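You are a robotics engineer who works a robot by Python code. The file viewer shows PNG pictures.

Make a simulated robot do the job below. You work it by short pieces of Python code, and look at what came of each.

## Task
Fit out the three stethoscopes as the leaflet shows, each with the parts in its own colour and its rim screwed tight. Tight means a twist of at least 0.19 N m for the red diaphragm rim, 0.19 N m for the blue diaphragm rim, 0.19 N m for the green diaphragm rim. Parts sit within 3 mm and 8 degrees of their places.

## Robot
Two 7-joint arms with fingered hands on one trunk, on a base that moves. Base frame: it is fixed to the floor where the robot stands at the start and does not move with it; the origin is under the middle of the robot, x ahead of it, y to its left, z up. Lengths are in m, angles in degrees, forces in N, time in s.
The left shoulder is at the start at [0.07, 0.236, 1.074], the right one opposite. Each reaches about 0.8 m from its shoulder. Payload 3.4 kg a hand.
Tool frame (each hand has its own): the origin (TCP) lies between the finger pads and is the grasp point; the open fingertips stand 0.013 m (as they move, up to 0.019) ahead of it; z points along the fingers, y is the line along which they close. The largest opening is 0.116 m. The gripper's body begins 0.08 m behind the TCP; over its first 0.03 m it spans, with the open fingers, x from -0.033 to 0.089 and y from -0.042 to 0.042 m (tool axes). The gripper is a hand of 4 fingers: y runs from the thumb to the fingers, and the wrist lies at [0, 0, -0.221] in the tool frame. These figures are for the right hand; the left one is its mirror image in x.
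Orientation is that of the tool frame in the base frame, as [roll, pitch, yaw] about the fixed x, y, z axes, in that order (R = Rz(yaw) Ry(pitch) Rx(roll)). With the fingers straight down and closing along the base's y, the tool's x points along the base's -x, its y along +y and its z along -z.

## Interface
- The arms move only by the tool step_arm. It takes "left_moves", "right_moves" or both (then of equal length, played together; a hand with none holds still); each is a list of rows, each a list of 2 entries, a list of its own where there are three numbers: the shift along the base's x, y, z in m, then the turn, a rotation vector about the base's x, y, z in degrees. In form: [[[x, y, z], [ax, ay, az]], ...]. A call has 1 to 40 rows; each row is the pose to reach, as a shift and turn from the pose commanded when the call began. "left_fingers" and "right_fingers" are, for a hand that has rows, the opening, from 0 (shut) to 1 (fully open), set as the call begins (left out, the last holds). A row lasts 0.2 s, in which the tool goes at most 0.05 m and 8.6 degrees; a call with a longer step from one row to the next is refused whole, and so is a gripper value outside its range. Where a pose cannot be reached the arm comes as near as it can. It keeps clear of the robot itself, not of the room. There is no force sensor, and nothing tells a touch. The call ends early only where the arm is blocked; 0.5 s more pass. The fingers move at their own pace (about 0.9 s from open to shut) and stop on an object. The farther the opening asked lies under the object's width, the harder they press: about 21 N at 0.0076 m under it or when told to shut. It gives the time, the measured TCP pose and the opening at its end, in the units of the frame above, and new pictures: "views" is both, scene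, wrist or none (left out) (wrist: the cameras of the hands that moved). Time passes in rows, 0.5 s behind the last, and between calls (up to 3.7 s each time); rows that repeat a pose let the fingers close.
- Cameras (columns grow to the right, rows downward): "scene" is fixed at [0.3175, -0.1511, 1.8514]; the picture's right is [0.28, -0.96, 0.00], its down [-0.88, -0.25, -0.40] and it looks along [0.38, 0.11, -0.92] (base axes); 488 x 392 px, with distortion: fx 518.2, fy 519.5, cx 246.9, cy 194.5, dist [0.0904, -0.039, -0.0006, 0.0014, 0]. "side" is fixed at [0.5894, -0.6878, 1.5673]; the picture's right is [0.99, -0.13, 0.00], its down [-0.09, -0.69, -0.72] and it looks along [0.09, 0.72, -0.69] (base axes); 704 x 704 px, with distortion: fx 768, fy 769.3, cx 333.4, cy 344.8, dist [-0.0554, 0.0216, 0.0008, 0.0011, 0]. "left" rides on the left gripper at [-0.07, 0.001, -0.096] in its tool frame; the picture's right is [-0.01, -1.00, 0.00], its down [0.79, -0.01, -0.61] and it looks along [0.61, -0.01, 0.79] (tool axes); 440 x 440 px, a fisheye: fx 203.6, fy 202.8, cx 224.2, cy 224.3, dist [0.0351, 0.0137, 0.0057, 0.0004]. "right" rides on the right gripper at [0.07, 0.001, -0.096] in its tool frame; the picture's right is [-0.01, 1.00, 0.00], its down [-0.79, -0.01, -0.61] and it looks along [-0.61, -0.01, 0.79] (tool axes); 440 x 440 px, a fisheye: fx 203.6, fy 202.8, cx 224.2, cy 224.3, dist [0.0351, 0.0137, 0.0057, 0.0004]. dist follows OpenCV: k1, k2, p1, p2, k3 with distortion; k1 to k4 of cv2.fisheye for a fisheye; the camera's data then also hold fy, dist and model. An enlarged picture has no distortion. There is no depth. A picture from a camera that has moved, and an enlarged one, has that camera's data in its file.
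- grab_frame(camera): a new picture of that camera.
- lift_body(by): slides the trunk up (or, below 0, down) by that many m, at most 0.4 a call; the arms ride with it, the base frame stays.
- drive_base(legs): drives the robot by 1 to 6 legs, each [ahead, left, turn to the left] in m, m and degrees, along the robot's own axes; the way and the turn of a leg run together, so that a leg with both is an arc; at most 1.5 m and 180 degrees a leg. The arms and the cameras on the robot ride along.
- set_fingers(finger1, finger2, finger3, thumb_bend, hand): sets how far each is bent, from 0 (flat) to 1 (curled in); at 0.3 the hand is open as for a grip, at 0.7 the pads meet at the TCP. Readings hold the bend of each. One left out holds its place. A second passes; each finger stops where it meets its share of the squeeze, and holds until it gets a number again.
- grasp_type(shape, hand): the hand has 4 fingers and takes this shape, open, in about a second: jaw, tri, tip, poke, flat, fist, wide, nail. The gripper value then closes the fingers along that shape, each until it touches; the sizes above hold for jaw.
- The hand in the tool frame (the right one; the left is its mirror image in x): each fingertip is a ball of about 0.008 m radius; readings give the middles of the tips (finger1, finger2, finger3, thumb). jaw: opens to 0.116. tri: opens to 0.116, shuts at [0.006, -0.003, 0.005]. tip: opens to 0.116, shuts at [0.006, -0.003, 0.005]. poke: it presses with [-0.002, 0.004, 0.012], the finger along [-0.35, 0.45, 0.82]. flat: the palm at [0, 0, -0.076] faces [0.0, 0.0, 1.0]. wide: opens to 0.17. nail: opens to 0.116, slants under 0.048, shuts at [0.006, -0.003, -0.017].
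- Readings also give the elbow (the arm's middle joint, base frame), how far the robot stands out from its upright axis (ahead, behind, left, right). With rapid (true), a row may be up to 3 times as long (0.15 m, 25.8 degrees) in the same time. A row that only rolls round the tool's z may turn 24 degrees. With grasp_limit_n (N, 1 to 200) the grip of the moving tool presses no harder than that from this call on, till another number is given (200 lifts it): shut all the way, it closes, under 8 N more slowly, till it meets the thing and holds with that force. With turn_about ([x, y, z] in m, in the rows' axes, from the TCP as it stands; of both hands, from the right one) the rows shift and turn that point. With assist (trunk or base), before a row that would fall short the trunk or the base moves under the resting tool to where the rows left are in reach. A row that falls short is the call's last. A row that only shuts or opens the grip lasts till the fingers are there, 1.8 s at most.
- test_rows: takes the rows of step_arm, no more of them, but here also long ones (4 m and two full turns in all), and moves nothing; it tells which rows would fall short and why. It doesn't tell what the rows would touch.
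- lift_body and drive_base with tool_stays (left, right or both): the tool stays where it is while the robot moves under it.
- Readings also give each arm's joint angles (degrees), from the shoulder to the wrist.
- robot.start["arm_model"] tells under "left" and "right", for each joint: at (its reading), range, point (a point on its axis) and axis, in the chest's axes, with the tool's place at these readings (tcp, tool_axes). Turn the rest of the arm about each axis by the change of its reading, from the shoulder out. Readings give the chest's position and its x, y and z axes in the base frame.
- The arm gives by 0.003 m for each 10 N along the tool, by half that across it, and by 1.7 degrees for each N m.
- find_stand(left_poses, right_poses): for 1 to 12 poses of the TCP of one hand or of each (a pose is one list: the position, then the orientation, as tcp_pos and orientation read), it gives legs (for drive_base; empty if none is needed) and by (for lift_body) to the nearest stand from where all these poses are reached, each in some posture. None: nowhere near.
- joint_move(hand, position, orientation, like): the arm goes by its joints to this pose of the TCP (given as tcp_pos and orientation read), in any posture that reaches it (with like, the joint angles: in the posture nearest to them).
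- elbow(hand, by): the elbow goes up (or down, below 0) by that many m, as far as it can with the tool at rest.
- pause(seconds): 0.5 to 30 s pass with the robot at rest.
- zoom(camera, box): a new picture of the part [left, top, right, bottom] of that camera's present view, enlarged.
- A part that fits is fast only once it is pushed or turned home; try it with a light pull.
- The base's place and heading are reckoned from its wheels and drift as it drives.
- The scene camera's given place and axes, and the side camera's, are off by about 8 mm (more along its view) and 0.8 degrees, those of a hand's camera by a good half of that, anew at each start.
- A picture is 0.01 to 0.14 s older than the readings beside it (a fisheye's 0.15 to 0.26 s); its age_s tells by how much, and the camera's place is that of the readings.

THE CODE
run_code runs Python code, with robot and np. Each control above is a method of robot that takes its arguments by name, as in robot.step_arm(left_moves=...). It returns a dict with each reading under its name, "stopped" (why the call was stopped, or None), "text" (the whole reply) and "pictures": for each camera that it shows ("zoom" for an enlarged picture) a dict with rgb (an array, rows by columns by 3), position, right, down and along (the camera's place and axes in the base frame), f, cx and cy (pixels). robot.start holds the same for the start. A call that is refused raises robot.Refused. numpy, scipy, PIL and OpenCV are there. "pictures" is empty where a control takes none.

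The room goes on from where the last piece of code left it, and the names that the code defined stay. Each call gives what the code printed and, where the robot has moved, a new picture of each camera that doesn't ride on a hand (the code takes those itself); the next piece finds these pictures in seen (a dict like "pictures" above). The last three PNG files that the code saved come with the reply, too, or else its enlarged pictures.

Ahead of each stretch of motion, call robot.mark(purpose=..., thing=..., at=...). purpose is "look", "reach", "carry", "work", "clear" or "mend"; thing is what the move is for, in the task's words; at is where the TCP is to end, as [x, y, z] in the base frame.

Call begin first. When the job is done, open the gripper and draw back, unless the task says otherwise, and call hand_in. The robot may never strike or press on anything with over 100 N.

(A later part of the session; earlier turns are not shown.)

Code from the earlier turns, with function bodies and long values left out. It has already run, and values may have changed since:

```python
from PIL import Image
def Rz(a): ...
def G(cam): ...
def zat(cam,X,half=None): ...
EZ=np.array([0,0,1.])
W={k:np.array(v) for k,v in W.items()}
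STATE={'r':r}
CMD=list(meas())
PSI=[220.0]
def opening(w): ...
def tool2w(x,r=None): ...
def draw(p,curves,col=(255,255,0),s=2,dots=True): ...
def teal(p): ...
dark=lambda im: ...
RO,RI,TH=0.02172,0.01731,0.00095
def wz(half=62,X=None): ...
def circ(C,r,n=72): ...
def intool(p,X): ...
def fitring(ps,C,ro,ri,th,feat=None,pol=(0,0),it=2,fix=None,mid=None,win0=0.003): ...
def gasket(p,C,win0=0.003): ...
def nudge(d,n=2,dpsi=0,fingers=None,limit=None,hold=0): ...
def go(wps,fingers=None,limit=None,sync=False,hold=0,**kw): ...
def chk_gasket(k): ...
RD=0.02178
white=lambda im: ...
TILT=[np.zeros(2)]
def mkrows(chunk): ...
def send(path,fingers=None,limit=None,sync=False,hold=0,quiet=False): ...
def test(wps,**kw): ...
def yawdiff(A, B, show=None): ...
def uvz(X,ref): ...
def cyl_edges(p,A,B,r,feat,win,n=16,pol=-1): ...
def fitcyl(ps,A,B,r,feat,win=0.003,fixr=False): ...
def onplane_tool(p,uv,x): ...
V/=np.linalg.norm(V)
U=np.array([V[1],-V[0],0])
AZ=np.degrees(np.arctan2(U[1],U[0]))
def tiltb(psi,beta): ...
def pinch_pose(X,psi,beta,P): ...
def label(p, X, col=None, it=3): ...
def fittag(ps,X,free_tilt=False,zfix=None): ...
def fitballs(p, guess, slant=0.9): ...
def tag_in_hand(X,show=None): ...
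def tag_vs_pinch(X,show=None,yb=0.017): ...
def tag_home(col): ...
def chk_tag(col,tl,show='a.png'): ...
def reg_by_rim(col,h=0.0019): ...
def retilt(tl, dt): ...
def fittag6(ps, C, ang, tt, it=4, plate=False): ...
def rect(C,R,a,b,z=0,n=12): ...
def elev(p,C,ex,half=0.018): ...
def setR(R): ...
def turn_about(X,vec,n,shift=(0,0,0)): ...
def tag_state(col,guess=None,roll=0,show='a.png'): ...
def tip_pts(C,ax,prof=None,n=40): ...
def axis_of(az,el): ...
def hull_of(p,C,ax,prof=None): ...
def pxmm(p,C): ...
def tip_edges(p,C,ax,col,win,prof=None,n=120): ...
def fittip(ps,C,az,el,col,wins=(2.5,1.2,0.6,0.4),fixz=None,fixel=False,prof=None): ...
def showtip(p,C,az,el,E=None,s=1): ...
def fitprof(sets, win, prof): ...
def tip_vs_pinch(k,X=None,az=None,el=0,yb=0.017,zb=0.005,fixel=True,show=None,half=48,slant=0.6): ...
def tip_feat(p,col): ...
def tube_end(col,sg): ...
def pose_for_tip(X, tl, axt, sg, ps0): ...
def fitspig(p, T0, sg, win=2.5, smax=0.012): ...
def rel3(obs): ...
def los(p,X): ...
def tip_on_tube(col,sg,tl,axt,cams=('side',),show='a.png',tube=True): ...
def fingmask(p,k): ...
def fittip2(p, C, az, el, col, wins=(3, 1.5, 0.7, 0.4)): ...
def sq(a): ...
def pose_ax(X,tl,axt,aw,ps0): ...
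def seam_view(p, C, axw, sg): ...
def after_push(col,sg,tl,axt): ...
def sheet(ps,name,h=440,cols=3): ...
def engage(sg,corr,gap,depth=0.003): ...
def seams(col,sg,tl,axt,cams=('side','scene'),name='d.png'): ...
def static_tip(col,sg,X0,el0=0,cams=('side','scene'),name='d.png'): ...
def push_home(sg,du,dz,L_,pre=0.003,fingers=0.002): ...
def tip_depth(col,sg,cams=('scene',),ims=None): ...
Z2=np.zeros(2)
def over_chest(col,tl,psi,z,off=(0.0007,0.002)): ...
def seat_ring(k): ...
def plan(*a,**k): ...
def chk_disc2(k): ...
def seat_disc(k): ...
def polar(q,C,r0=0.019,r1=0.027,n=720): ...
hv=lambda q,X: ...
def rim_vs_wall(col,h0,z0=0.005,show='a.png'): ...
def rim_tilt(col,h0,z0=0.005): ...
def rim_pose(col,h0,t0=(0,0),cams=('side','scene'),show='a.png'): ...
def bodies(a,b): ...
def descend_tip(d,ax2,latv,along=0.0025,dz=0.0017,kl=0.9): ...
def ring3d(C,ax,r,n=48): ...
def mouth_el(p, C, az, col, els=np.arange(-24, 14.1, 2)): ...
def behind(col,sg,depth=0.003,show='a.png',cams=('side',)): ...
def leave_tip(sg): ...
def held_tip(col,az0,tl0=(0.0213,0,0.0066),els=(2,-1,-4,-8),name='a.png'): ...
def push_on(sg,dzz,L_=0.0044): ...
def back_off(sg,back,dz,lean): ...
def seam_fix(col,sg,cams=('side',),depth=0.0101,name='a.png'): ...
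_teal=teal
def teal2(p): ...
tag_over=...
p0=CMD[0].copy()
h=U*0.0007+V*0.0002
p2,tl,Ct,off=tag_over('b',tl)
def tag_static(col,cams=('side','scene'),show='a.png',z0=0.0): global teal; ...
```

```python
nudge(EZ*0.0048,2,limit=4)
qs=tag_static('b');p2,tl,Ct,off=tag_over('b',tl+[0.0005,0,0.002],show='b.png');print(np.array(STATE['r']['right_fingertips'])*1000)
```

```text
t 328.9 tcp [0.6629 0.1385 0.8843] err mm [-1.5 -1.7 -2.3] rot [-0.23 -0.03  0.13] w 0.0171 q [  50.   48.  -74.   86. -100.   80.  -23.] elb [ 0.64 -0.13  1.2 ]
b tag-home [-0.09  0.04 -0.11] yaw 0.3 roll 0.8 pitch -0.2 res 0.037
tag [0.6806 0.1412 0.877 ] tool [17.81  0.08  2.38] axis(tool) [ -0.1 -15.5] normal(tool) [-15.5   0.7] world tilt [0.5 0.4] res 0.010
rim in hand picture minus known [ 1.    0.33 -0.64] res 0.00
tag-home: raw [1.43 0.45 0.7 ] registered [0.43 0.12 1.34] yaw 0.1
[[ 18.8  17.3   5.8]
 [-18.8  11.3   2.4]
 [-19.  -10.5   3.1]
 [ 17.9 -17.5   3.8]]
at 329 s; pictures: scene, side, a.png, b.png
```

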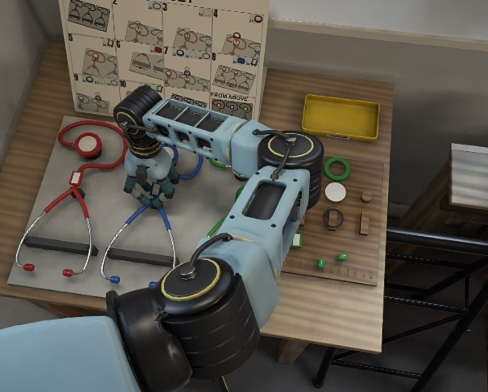

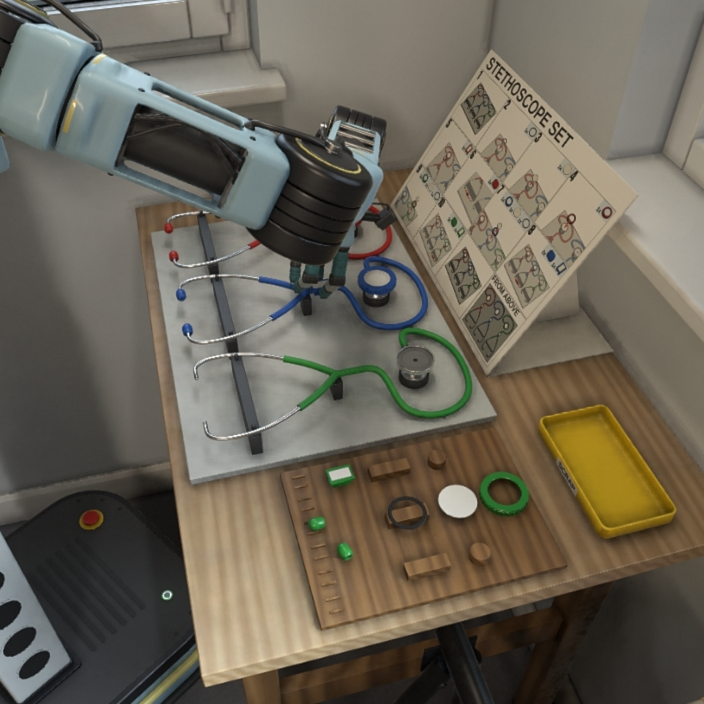

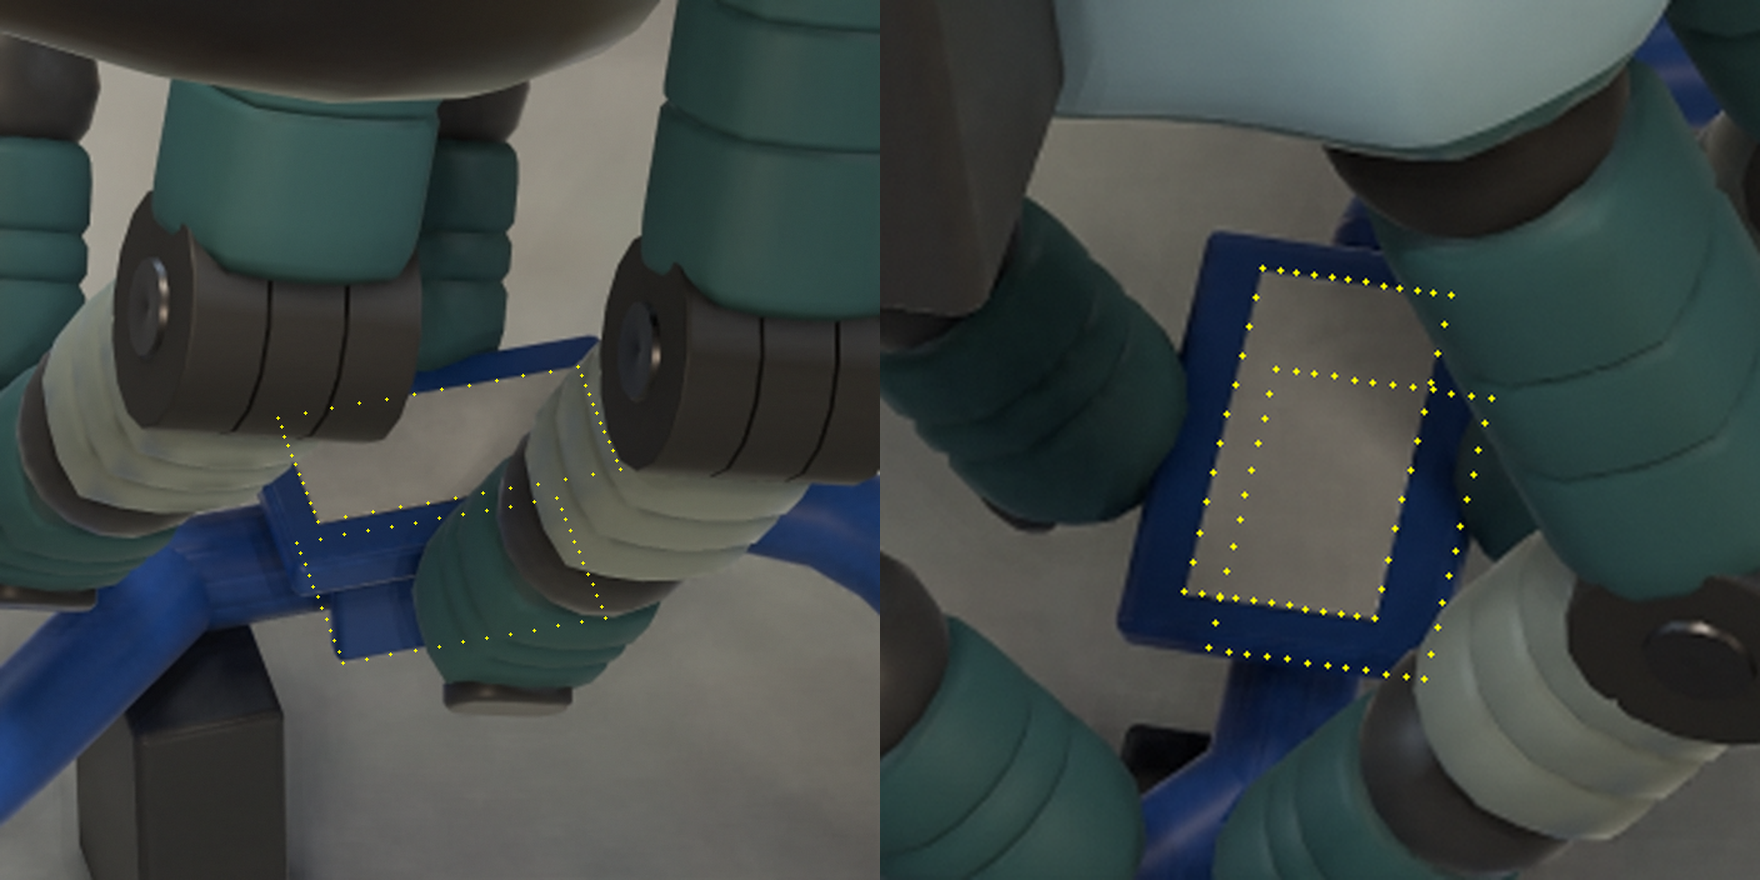

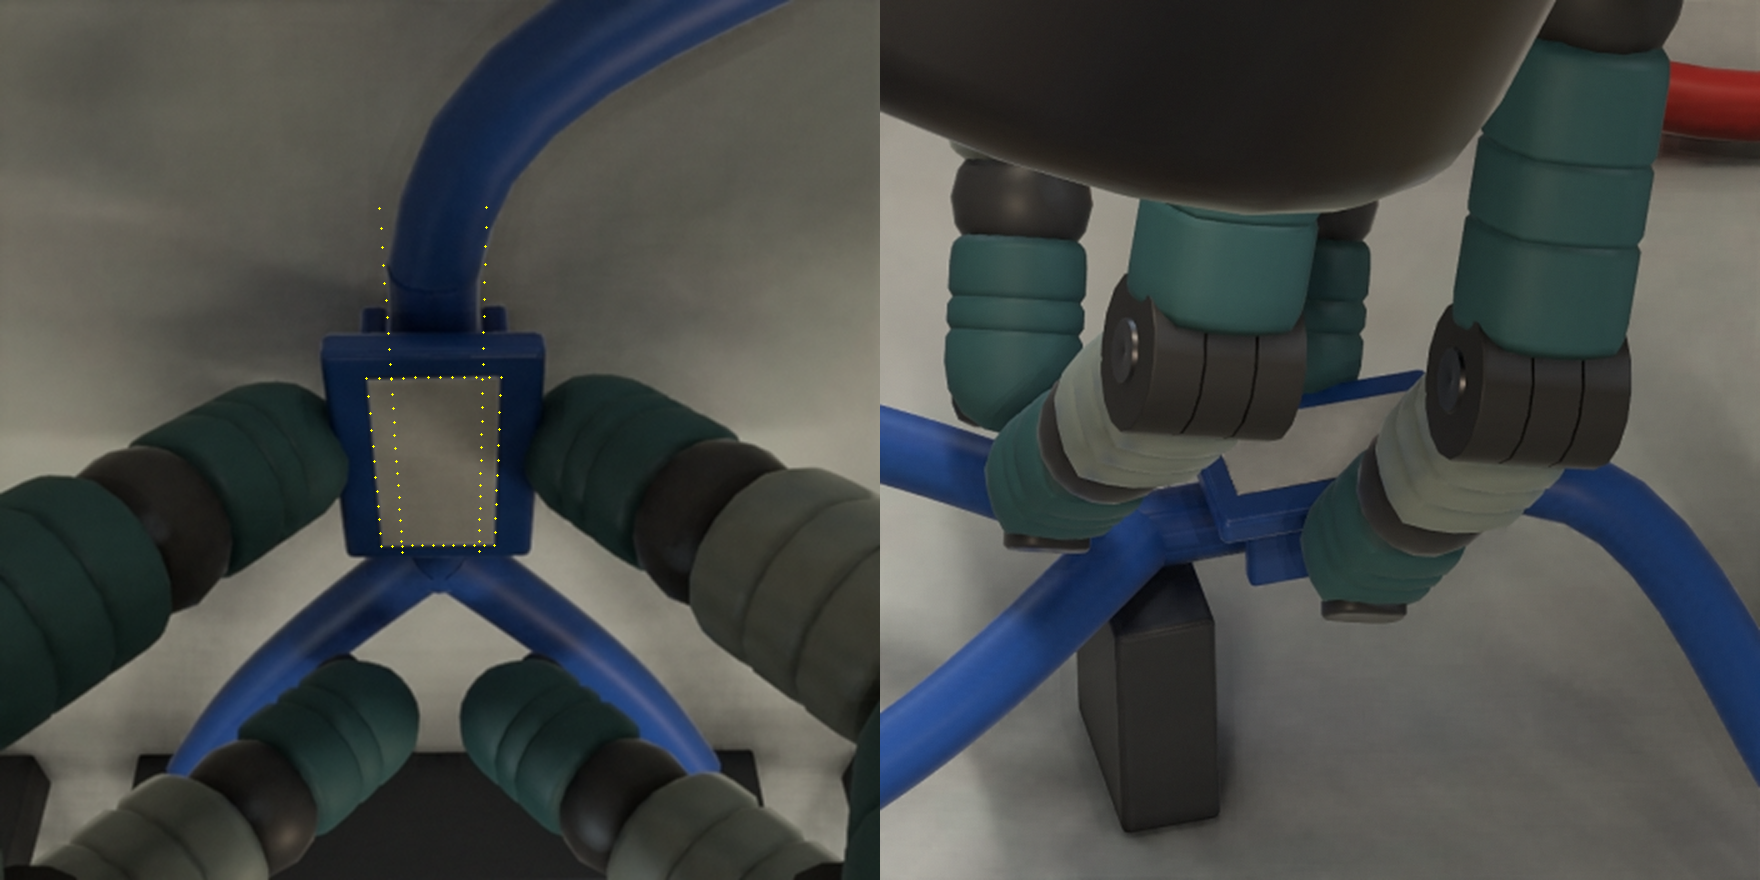

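```python
bodies(139,170)
```

```text
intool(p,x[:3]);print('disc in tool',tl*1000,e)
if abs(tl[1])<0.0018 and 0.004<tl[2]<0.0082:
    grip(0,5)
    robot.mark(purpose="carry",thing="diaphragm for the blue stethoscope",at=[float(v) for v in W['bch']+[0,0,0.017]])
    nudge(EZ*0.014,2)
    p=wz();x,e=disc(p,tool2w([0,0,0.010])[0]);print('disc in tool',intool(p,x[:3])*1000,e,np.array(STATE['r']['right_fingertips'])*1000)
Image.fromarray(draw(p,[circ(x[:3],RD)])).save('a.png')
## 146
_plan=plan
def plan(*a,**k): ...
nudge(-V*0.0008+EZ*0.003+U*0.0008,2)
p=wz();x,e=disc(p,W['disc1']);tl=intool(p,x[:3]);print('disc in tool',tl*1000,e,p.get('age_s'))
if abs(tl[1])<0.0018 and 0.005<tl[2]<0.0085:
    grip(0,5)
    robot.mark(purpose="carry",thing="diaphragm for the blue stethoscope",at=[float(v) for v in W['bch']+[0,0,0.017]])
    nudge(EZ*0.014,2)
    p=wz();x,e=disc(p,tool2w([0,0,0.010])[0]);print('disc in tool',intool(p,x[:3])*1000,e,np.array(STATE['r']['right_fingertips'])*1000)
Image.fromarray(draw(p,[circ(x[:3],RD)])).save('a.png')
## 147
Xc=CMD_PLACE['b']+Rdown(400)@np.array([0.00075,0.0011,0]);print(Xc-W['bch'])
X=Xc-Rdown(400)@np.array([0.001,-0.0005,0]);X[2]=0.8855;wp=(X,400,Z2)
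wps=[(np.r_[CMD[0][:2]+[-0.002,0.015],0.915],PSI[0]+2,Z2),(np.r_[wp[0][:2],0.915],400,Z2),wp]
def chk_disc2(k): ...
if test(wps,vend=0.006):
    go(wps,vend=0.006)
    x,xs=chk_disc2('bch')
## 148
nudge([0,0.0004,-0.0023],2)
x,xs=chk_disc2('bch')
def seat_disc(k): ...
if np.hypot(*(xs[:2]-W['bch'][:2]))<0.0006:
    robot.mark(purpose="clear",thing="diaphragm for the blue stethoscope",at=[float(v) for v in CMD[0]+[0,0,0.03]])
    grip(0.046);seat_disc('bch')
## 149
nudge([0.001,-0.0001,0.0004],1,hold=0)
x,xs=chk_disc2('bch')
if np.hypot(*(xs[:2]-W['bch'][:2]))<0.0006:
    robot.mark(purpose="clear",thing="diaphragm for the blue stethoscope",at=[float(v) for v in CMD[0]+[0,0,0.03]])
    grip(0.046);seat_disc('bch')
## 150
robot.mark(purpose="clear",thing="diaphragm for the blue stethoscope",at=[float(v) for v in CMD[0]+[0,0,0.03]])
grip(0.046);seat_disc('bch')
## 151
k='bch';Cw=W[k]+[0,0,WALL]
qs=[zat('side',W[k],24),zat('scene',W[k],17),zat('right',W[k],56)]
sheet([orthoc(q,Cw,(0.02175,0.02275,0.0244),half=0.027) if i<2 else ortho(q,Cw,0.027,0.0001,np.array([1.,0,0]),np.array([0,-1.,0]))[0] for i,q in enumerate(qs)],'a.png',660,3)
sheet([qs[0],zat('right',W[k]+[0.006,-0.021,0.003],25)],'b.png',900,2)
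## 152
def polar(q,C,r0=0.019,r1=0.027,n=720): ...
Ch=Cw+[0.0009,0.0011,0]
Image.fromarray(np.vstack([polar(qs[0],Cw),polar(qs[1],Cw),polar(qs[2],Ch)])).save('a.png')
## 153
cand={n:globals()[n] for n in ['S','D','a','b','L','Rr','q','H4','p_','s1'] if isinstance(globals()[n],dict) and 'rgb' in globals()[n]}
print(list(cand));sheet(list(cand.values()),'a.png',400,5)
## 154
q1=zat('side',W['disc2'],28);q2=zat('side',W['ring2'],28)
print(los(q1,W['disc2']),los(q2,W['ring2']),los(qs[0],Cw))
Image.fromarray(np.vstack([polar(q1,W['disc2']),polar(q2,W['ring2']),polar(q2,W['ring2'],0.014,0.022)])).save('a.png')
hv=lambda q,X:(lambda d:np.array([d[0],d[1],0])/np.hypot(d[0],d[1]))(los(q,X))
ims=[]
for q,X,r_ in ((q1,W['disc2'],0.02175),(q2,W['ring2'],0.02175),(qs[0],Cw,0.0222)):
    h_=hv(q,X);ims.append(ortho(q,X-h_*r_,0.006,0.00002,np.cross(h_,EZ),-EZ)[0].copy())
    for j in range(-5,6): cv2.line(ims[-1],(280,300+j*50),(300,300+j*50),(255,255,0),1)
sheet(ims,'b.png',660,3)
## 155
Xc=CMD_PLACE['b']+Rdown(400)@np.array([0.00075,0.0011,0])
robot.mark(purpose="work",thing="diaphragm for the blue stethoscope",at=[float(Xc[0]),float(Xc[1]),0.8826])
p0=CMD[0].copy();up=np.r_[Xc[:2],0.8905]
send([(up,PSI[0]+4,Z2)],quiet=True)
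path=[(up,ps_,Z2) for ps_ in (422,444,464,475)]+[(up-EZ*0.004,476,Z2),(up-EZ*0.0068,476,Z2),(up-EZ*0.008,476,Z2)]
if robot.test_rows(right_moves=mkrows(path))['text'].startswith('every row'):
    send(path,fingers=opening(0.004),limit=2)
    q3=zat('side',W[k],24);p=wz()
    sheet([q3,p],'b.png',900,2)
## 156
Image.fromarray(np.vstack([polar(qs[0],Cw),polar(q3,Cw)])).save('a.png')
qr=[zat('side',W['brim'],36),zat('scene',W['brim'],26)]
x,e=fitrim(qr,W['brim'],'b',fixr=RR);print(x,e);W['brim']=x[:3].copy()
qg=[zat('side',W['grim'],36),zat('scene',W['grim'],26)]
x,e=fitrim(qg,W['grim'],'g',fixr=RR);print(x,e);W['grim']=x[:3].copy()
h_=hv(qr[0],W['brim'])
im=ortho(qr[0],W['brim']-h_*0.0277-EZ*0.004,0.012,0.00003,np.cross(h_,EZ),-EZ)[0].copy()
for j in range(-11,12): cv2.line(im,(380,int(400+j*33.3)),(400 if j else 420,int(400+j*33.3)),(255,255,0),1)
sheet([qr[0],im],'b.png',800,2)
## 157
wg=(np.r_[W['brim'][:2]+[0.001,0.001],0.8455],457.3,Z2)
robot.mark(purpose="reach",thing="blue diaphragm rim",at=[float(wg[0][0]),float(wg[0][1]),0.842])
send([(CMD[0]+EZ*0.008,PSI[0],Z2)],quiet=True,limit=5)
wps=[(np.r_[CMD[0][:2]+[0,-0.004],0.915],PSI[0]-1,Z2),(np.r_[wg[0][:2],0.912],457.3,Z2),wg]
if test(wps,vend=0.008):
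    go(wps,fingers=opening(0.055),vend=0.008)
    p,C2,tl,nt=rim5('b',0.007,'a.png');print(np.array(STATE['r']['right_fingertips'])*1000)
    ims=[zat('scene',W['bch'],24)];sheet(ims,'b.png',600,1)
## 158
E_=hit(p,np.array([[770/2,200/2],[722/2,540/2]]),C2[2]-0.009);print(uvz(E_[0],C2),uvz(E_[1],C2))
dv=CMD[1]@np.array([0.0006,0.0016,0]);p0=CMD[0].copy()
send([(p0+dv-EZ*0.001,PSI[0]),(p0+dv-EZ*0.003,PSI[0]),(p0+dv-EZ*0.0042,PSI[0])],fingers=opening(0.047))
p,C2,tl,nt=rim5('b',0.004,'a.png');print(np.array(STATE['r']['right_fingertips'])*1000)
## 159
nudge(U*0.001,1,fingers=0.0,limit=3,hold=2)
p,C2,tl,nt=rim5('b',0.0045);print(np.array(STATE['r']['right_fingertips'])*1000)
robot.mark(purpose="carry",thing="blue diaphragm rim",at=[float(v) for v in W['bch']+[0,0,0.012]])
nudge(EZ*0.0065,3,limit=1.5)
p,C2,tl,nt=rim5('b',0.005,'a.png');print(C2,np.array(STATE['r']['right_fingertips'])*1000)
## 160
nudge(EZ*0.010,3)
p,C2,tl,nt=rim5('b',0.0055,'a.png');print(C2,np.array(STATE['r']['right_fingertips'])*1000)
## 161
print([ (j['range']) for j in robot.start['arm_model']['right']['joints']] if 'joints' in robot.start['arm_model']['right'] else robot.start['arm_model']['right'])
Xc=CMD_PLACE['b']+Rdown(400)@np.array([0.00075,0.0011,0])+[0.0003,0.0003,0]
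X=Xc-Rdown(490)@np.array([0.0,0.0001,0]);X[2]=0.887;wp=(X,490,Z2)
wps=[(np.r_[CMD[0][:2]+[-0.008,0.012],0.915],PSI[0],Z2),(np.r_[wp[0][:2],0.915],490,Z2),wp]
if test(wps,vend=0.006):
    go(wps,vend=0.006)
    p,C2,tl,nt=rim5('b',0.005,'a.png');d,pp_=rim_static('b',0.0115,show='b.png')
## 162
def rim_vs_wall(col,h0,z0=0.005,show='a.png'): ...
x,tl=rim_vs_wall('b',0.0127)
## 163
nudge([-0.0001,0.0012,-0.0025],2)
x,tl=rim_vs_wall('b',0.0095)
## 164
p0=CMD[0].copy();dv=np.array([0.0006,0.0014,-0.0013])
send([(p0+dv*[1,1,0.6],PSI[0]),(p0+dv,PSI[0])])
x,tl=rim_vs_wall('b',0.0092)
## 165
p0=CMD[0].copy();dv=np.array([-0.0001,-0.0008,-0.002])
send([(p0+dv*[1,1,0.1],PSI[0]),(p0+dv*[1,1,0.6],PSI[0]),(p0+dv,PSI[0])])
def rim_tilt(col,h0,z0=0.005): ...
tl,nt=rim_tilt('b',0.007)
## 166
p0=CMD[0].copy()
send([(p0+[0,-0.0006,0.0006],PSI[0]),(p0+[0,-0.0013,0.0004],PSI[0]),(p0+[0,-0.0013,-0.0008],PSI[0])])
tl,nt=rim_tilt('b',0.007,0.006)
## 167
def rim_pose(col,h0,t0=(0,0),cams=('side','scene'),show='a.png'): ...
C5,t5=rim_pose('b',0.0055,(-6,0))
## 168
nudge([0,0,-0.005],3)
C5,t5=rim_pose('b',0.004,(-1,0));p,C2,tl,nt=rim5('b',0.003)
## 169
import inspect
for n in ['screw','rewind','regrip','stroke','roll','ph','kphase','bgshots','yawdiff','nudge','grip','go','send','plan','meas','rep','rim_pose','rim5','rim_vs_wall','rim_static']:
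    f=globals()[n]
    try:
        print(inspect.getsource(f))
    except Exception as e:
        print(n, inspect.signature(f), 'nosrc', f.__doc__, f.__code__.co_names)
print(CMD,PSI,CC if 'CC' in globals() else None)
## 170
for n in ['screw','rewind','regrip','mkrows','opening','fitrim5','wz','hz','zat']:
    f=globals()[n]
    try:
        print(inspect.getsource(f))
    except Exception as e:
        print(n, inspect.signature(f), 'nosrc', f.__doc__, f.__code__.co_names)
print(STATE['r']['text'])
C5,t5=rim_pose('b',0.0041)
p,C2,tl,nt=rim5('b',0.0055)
at 329 s; pictures: none, as the robot has not moved
```

```python
bodies(139,145)
qs=[zat('side',W['ring2'],36),zat('scene',W['ring2'],26)]
xs,e=fitring(qs,W['ring2'],RO,RI,0.0011,dark,(1,-1),3,fix={3:0.0011},mid=0.01953);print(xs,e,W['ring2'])
qd=[zat('side',W['disc2'],36),zat('scene',W['disc2'],26)]
xd,e=fitring(qd,W['disc2'],RD,None,0.0002,white,(-1,1),3,fix={3:0.0002,4:RD},win0=0.002);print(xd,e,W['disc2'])
qg=[zat('side',W['gch'],36),zat('scene',W['gch'],26)]
sheet([draw(q,[circ(xs[:3],RO,48)]) for q in qs]+qg,'a.png',490,4)
```

```text
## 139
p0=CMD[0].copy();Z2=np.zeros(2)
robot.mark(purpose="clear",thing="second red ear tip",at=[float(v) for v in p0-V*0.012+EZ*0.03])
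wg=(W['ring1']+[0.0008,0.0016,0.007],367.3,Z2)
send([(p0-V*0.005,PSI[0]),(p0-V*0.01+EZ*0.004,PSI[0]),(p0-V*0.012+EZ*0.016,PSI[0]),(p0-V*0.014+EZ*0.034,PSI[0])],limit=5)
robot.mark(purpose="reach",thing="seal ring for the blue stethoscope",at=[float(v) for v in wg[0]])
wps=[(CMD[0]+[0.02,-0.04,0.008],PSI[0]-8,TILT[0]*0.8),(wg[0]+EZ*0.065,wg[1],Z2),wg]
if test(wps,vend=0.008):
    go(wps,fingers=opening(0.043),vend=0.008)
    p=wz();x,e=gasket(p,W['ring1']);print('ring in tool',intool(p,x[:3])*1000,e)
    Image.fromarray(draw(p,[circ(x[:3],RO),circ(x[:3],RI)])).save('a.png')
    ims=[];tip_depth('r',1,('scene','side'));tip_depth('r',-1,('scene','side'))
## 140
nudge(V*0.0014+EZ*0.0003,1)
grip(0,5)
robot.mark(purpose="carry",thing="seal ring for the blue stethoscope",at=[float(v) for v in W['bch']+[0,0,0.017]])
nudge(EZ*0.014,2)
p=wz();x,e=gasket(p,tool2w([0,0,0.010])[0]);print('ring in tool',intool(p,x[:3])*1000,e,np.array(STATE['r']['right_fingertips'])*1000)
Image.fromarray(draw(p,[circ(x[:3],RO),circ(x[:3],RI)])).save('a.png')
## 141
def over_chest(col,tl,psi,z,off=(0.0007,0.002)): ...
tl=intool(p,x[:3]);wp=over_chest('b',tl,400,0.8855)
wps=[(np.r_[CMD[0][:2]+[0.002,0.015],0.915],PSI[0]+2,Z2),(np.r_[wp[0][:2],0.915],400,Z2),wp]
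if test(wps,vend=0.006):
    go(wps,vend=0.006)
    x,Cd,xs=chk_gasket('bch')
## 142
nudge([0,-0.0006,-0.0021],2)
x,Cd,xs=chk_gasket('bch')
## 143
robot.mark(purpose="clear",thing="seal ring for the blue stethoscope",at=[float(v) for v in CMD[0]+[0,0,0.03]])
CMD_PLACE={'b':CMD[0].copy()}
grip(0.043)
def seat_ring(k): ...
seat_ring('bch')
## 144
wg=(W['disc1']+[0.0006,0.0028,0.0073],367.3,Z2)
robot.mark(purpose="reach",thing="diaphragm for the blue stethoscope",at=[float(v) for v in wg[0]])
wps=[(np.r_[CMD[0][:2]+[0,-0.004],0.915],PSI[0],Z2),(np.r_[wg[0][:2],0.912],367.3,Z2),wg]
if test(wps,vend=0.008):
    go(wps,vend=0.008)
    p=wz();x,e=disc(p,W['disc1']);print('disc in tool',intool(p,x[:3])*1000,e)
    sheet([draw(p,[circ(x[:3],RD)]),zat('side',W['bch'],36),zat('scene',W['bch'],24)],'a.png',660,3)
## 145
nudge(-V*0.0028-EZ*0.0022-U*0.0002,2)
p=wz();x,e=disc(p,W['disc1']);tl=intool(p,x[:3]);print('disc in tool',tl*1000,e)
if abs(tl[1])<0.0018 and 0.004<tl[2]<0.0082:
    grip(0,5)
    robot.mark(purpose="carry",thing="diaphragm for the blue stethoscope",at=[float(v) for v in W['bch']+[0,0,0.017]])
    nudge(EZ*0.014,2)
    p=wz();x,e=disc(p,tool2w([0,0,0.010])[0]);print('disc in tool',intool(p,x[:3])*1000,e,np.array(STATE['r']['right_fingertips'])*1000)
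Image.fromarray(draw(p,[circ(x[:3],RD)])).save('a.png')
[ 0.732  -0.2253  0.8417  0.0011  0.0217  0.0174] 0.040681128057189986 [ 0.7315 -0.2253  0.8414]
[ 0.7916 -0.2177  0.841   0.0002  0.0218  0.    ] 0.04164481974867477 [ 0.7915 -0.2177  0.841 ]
at 329 s; pictures: a.png
```

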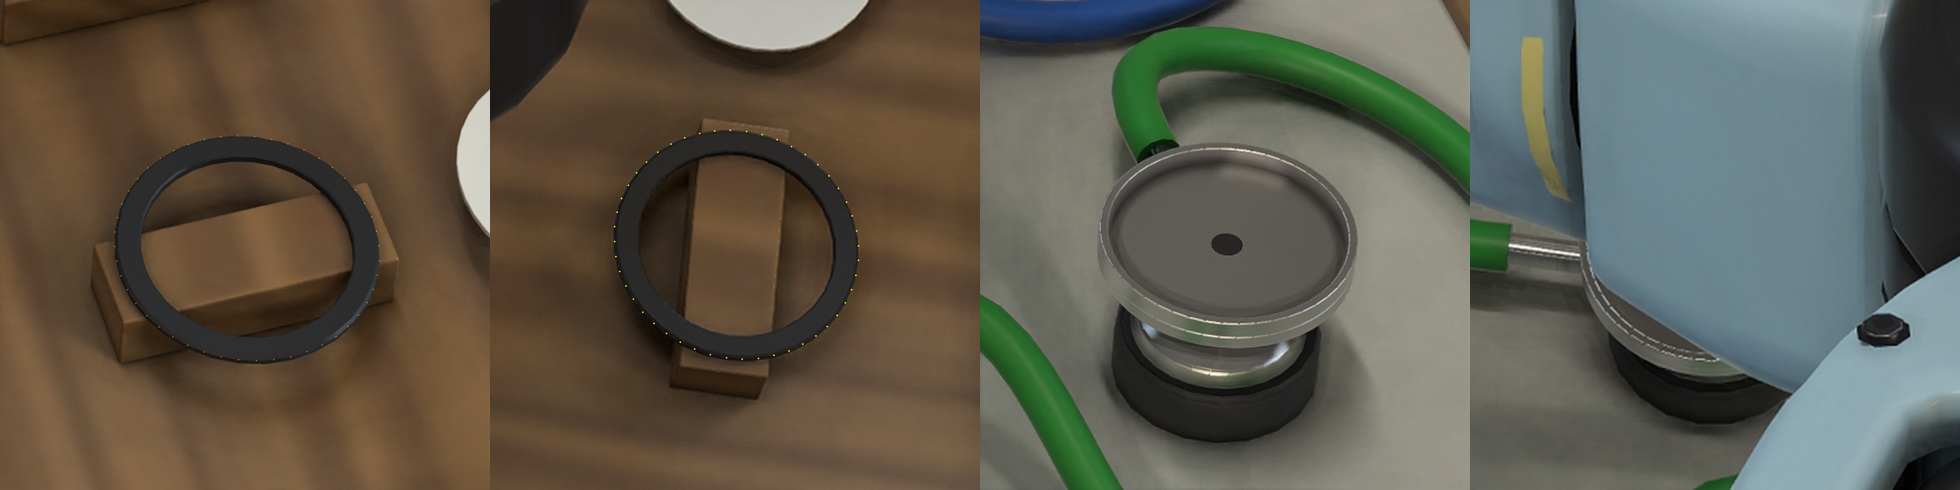

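```python
W['ring2']=np.array([0.7320,-0.2253,0.8414])
p0=CMD[0].copy()
wg=(W['ring2']+[0.0008,0.0014,0.0075],367.3,Z2)
first=[(p0+EZ*0.001,PSI[0],TILT[0].copy()),(p0+EZ*0.007,PSI[0],TILT[0].copy())]
rest=plan([(p0+[0.002,-0.008,0.038],PSI[0],TILT[0]*0.95),(wg[0]+EZ*0.065,wg[1],Z2),wg],first[-1][0],PSI[0],vend=0.007)
t=robot.test_rows(right_moves=mkrows(first+rest))['text'].split('\n')[0];print(t,len(rest))
if t.startswith('every'):
    robot.mark(purpose="reach",thing="seal ring for the green stethoscope",at=[float(v) for v in wg[0]])
    send(first+rest,fingers=opening(0.043),limit=5)
    p=wz();x,e=gasket(p,W['ring2']);tl=intool(p,x[:3]);print('ring in tool',tl*1000,e)
    Image.fromarray(draw(p,[circ(x[:3],RO),circ(x[:3],RI)])).save('a.png')
    qs=tag_static('b',show=None);qs=tag_static('r',show=None)
```

```text
every row is in reach 15
t 332.6 tcp [ 0.732  -0.2249  0.8485] err mm [-0.8 -1.  -0.4] rot [-0.28 -0.14 -0.1 ] w 0.042 q [ 34.  96. -89.  93. -86.  35. -62.] elb [ 0.57 -0.31  1.32]
ring in tool [0.5308 0.0589 7.6744] 0.04694314590646526
b tag-home [-1.64 -0.9   3.68] yaw 0.2 roll -0.1 pitch 0.2 res 0.020
r tag-home [ 0.3   0.48 -0.81] yaw 0.0 roll -0.1 pitch 0.2 res 0.021
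at 333 s; pictures: scene, side, a.png
```

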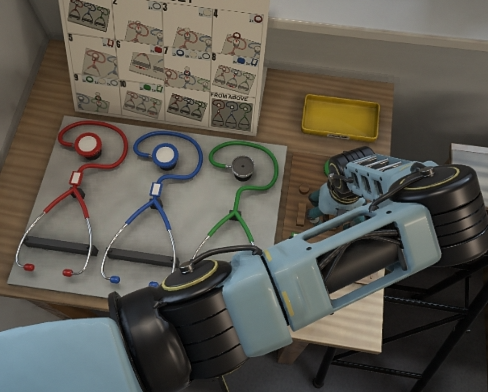

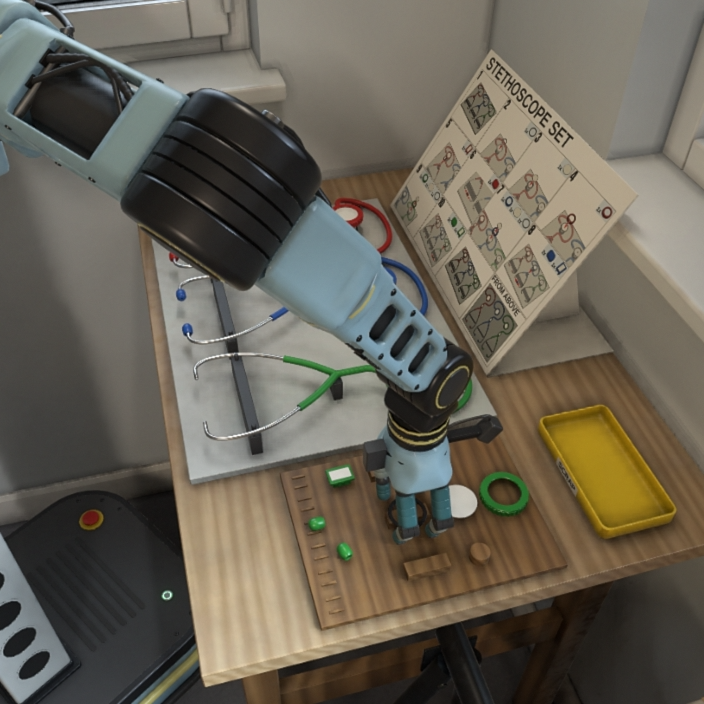

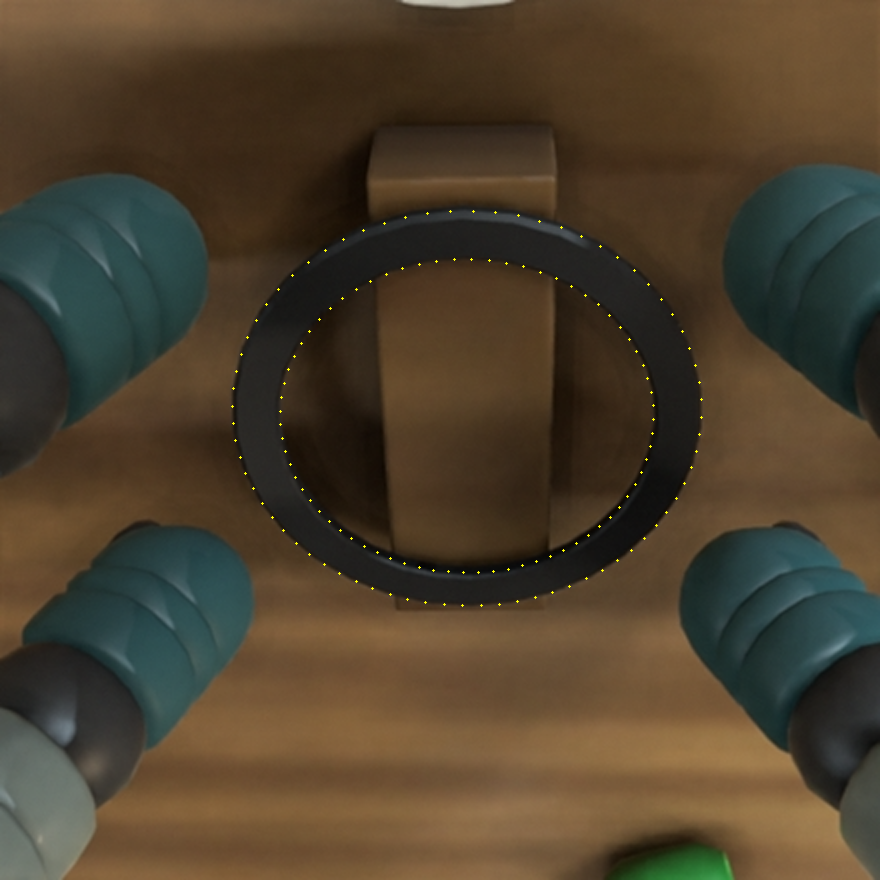

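```python
nudge(-EZ*0.0004+U*0.0003,1,fingers=0,limit=5,hold=3)
print(np.array(STATE['r']['right_fingertips'])*1000)
robot.mark(purpose="carry",thing="seal ring for the green stethoscope",at=[float(v) for v in W['gch']+[0,0,0.017]])
nudge(EZ*0.014,2)
p=wz();x,e=gasket(p,tool2w([0,0,0.010])[0]);tl=intool(p,x[:3]);print('ring in tool',tl*1000,e,np.array(STATE['r']['right_fingertips'])*1000)
Image.fromarray(draw(p,[circ(x[:3],RO),circ(x[:3],RI)])).save('a.png')
```

```text
t 334.0 tcp [ 0.7335 -0.2279  0.8475] err mm [ 0.4 -4.  -1. ] rot [-0.27 -0.24 -0.1 ] w 0.0254 q [ 34.  96. -89.  93. -86.  35. -62.] elb [ 0.57 -0.3   1.32]
[[ 19.6  20.1   4.1]
 [-19.3  21.9   3.9]
 [-18.6 -20.    4.1]
 [ 17.3 -18.9   4.6]]
t 335.0 tcp [ 0.7319 -0.2252  0.8618] err mm [-1.2 -1.3 -0.7] rot [-0.27 -0.24 -0.1 ] w 0.0211 q [ 34.  98. -88.  95. -86.  36. -62.] elb [ 0.56 -0.3   1.32]
ring in tool [-0.0132  0.3197 10.6064] 0.0752476441325838 [[ 19.4  14.9   3.2]
 [-20.3  16.1   3. ]
 [-19.2 -16.    3.3]
 [ 17.4 -15.9   3.4]]
at 335 s; pictures: scene, side, a.png
```

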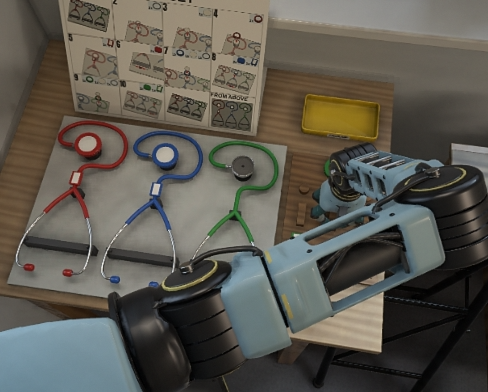

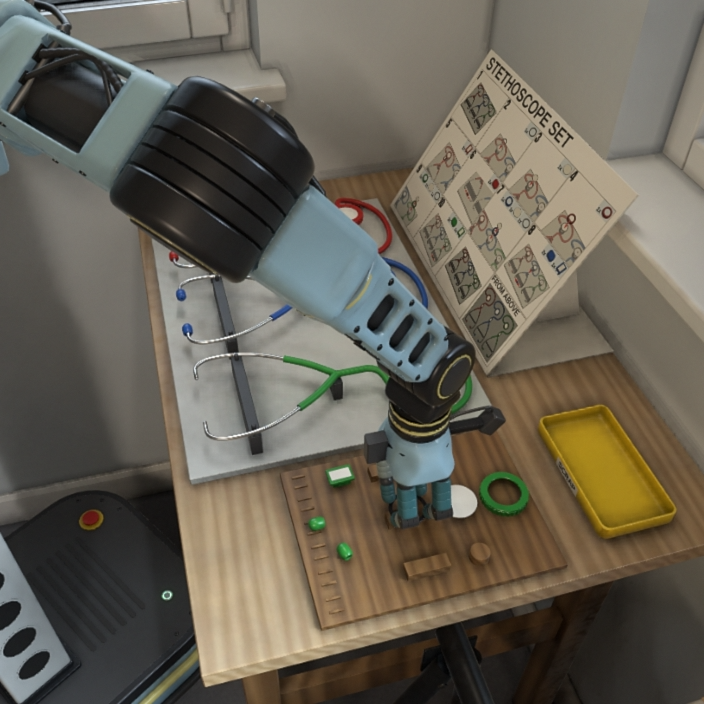

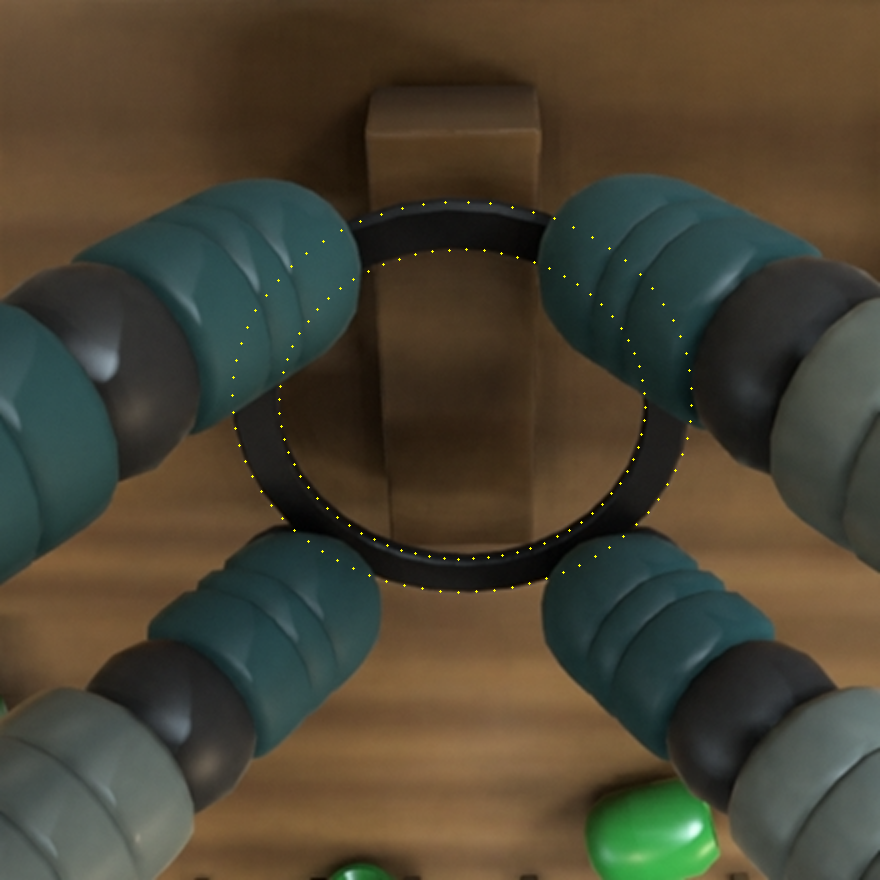

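```python
wp=over_chest('g',tl,400,0.8858,off=(0.0008,0.0018))
wps=[(np.r_[CMD[0][:2]+[0.002,0.015],0.915],PSI[0]+2,Z2),(np.r_[wp[0][:2],0.915],400,Z2),wp]
if test(wps,vend=0.006):
    go(wps,vend=0.006)
    x,Cd,xs=chk_gasket('gch')
```

```text
12 every row is in reach
t 337.6 tcp [ 0.7853 -0.0154  0.8846] err mm [ 0.9 -2.5 -1.2] rot [-0.08 -0.06 -0.2 ] w 0.0198 q [  46.   72.  -75.   90. -104.   64.  -71.] elb [ 0.62 -0.23  1.25]
[786.1806 -14.5138 873.839    1.1     21.6582  17.4018] 0.049182245398337265 [ 0.0334  0.0274 10.6708]
dot [ 0.7866 -0.0133  0.8655] [0.0057 0.0058] off [-0.465  -1.1833  8.3007]
side gasket [784.811  -14.312  873.839    1.1     21.585   17.2544] 0.10129954104727834 off [1.0098 0.6831 8.3007]
at 338 s; pictures: scene, side, a.png, b.png
```

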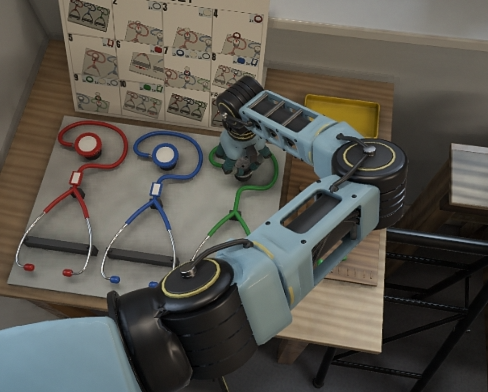

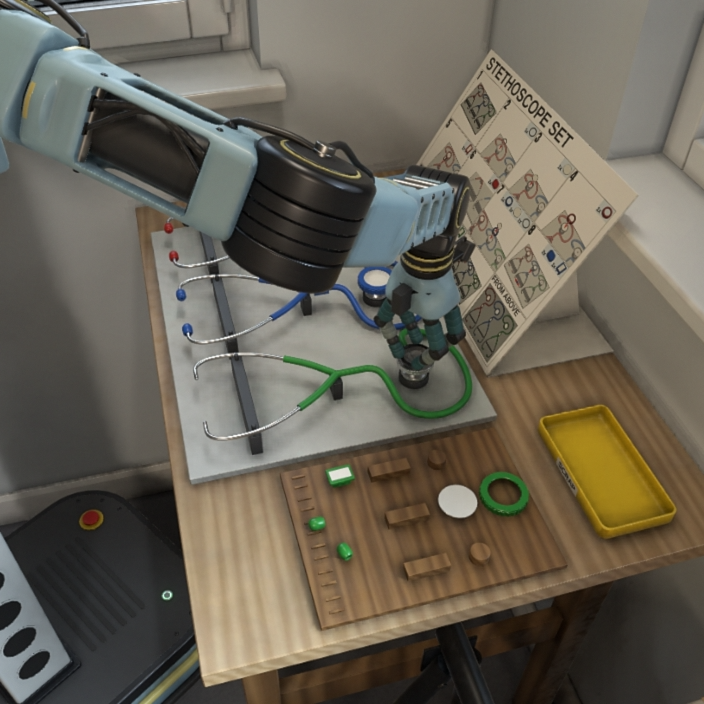

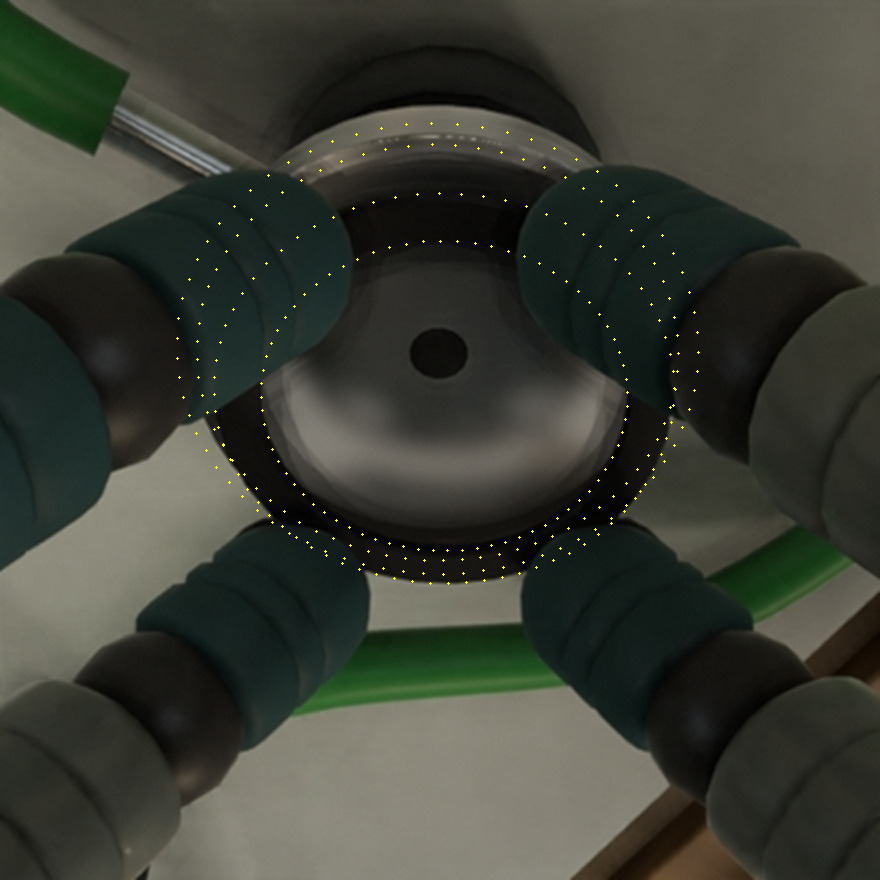

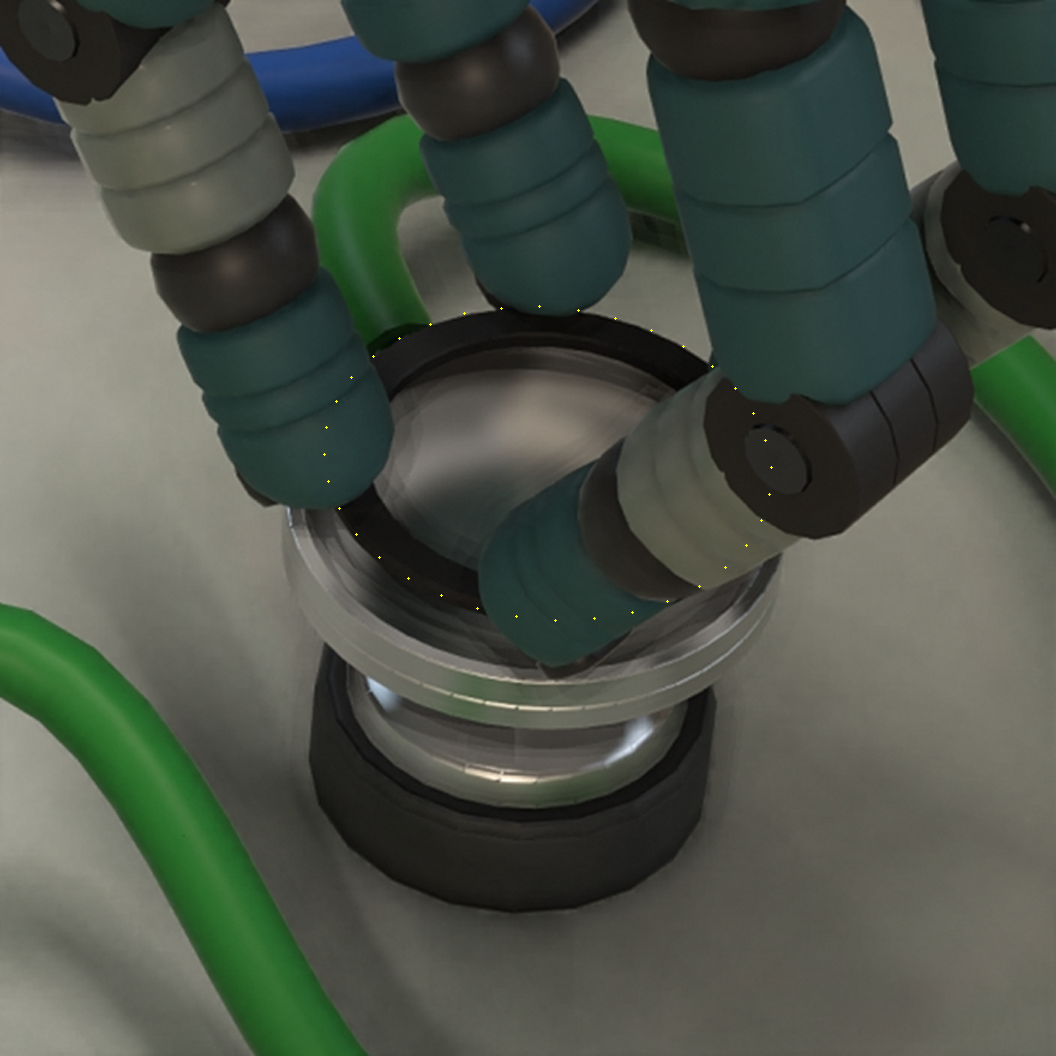

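```python
p0=CMD[0].copy();dv=np.array([-0.0005,0.0004,-0.0027])
send([(p0+dv*[1,1,0.8],PSI[0]),(p0+dv,PSI[0])])
x,Cd,xs=chk_gasket('gch')
def two_los(k,x,Cd,xs):
    ph_=G('right');ps=G('side')
    r_,rs=rel3([(los(ph_,x[:3]),x[:3]-Cd,1),(los(ps,xs[:3]),xs[:3]-W[k],1)]);print('ring - dot',(r_*1000).round(2),rs);return r_
r_=two_los('gch',x,Cd,xs)
```

```text
t 338.3 tcp [ 0.7839 -0.0141  0.8833] err mm [-0.  -1.6  0.2] rot [-0.01 -0.14 -0.2 ] w 0.0198 q [  46.   72.  -75.   90. -104.   63.  -70.] elb [ 0.62 -0.23  1.25]
[783.2406 -13.5625 872.5616   1.1     21.6612  17.3988] 0.049079112446067955 [ 0.0798  0.0284 10.5858]
dot [ 0.7834 -0.0135  0.8655] [0.0058 0.0058] off [-0.1256 -0.051   7.0234]
side gasket [783.4961 -15.0413 872.5616   1.1     21.513   17.1948] 0.09303996673845193 off [-0.3052 -0.0462  7.0234]
ring - dot [-0.23 -0.04  6.97] [0.08, 0.08]
at 338 s; pictures: scene, side, a.png, b.png
```

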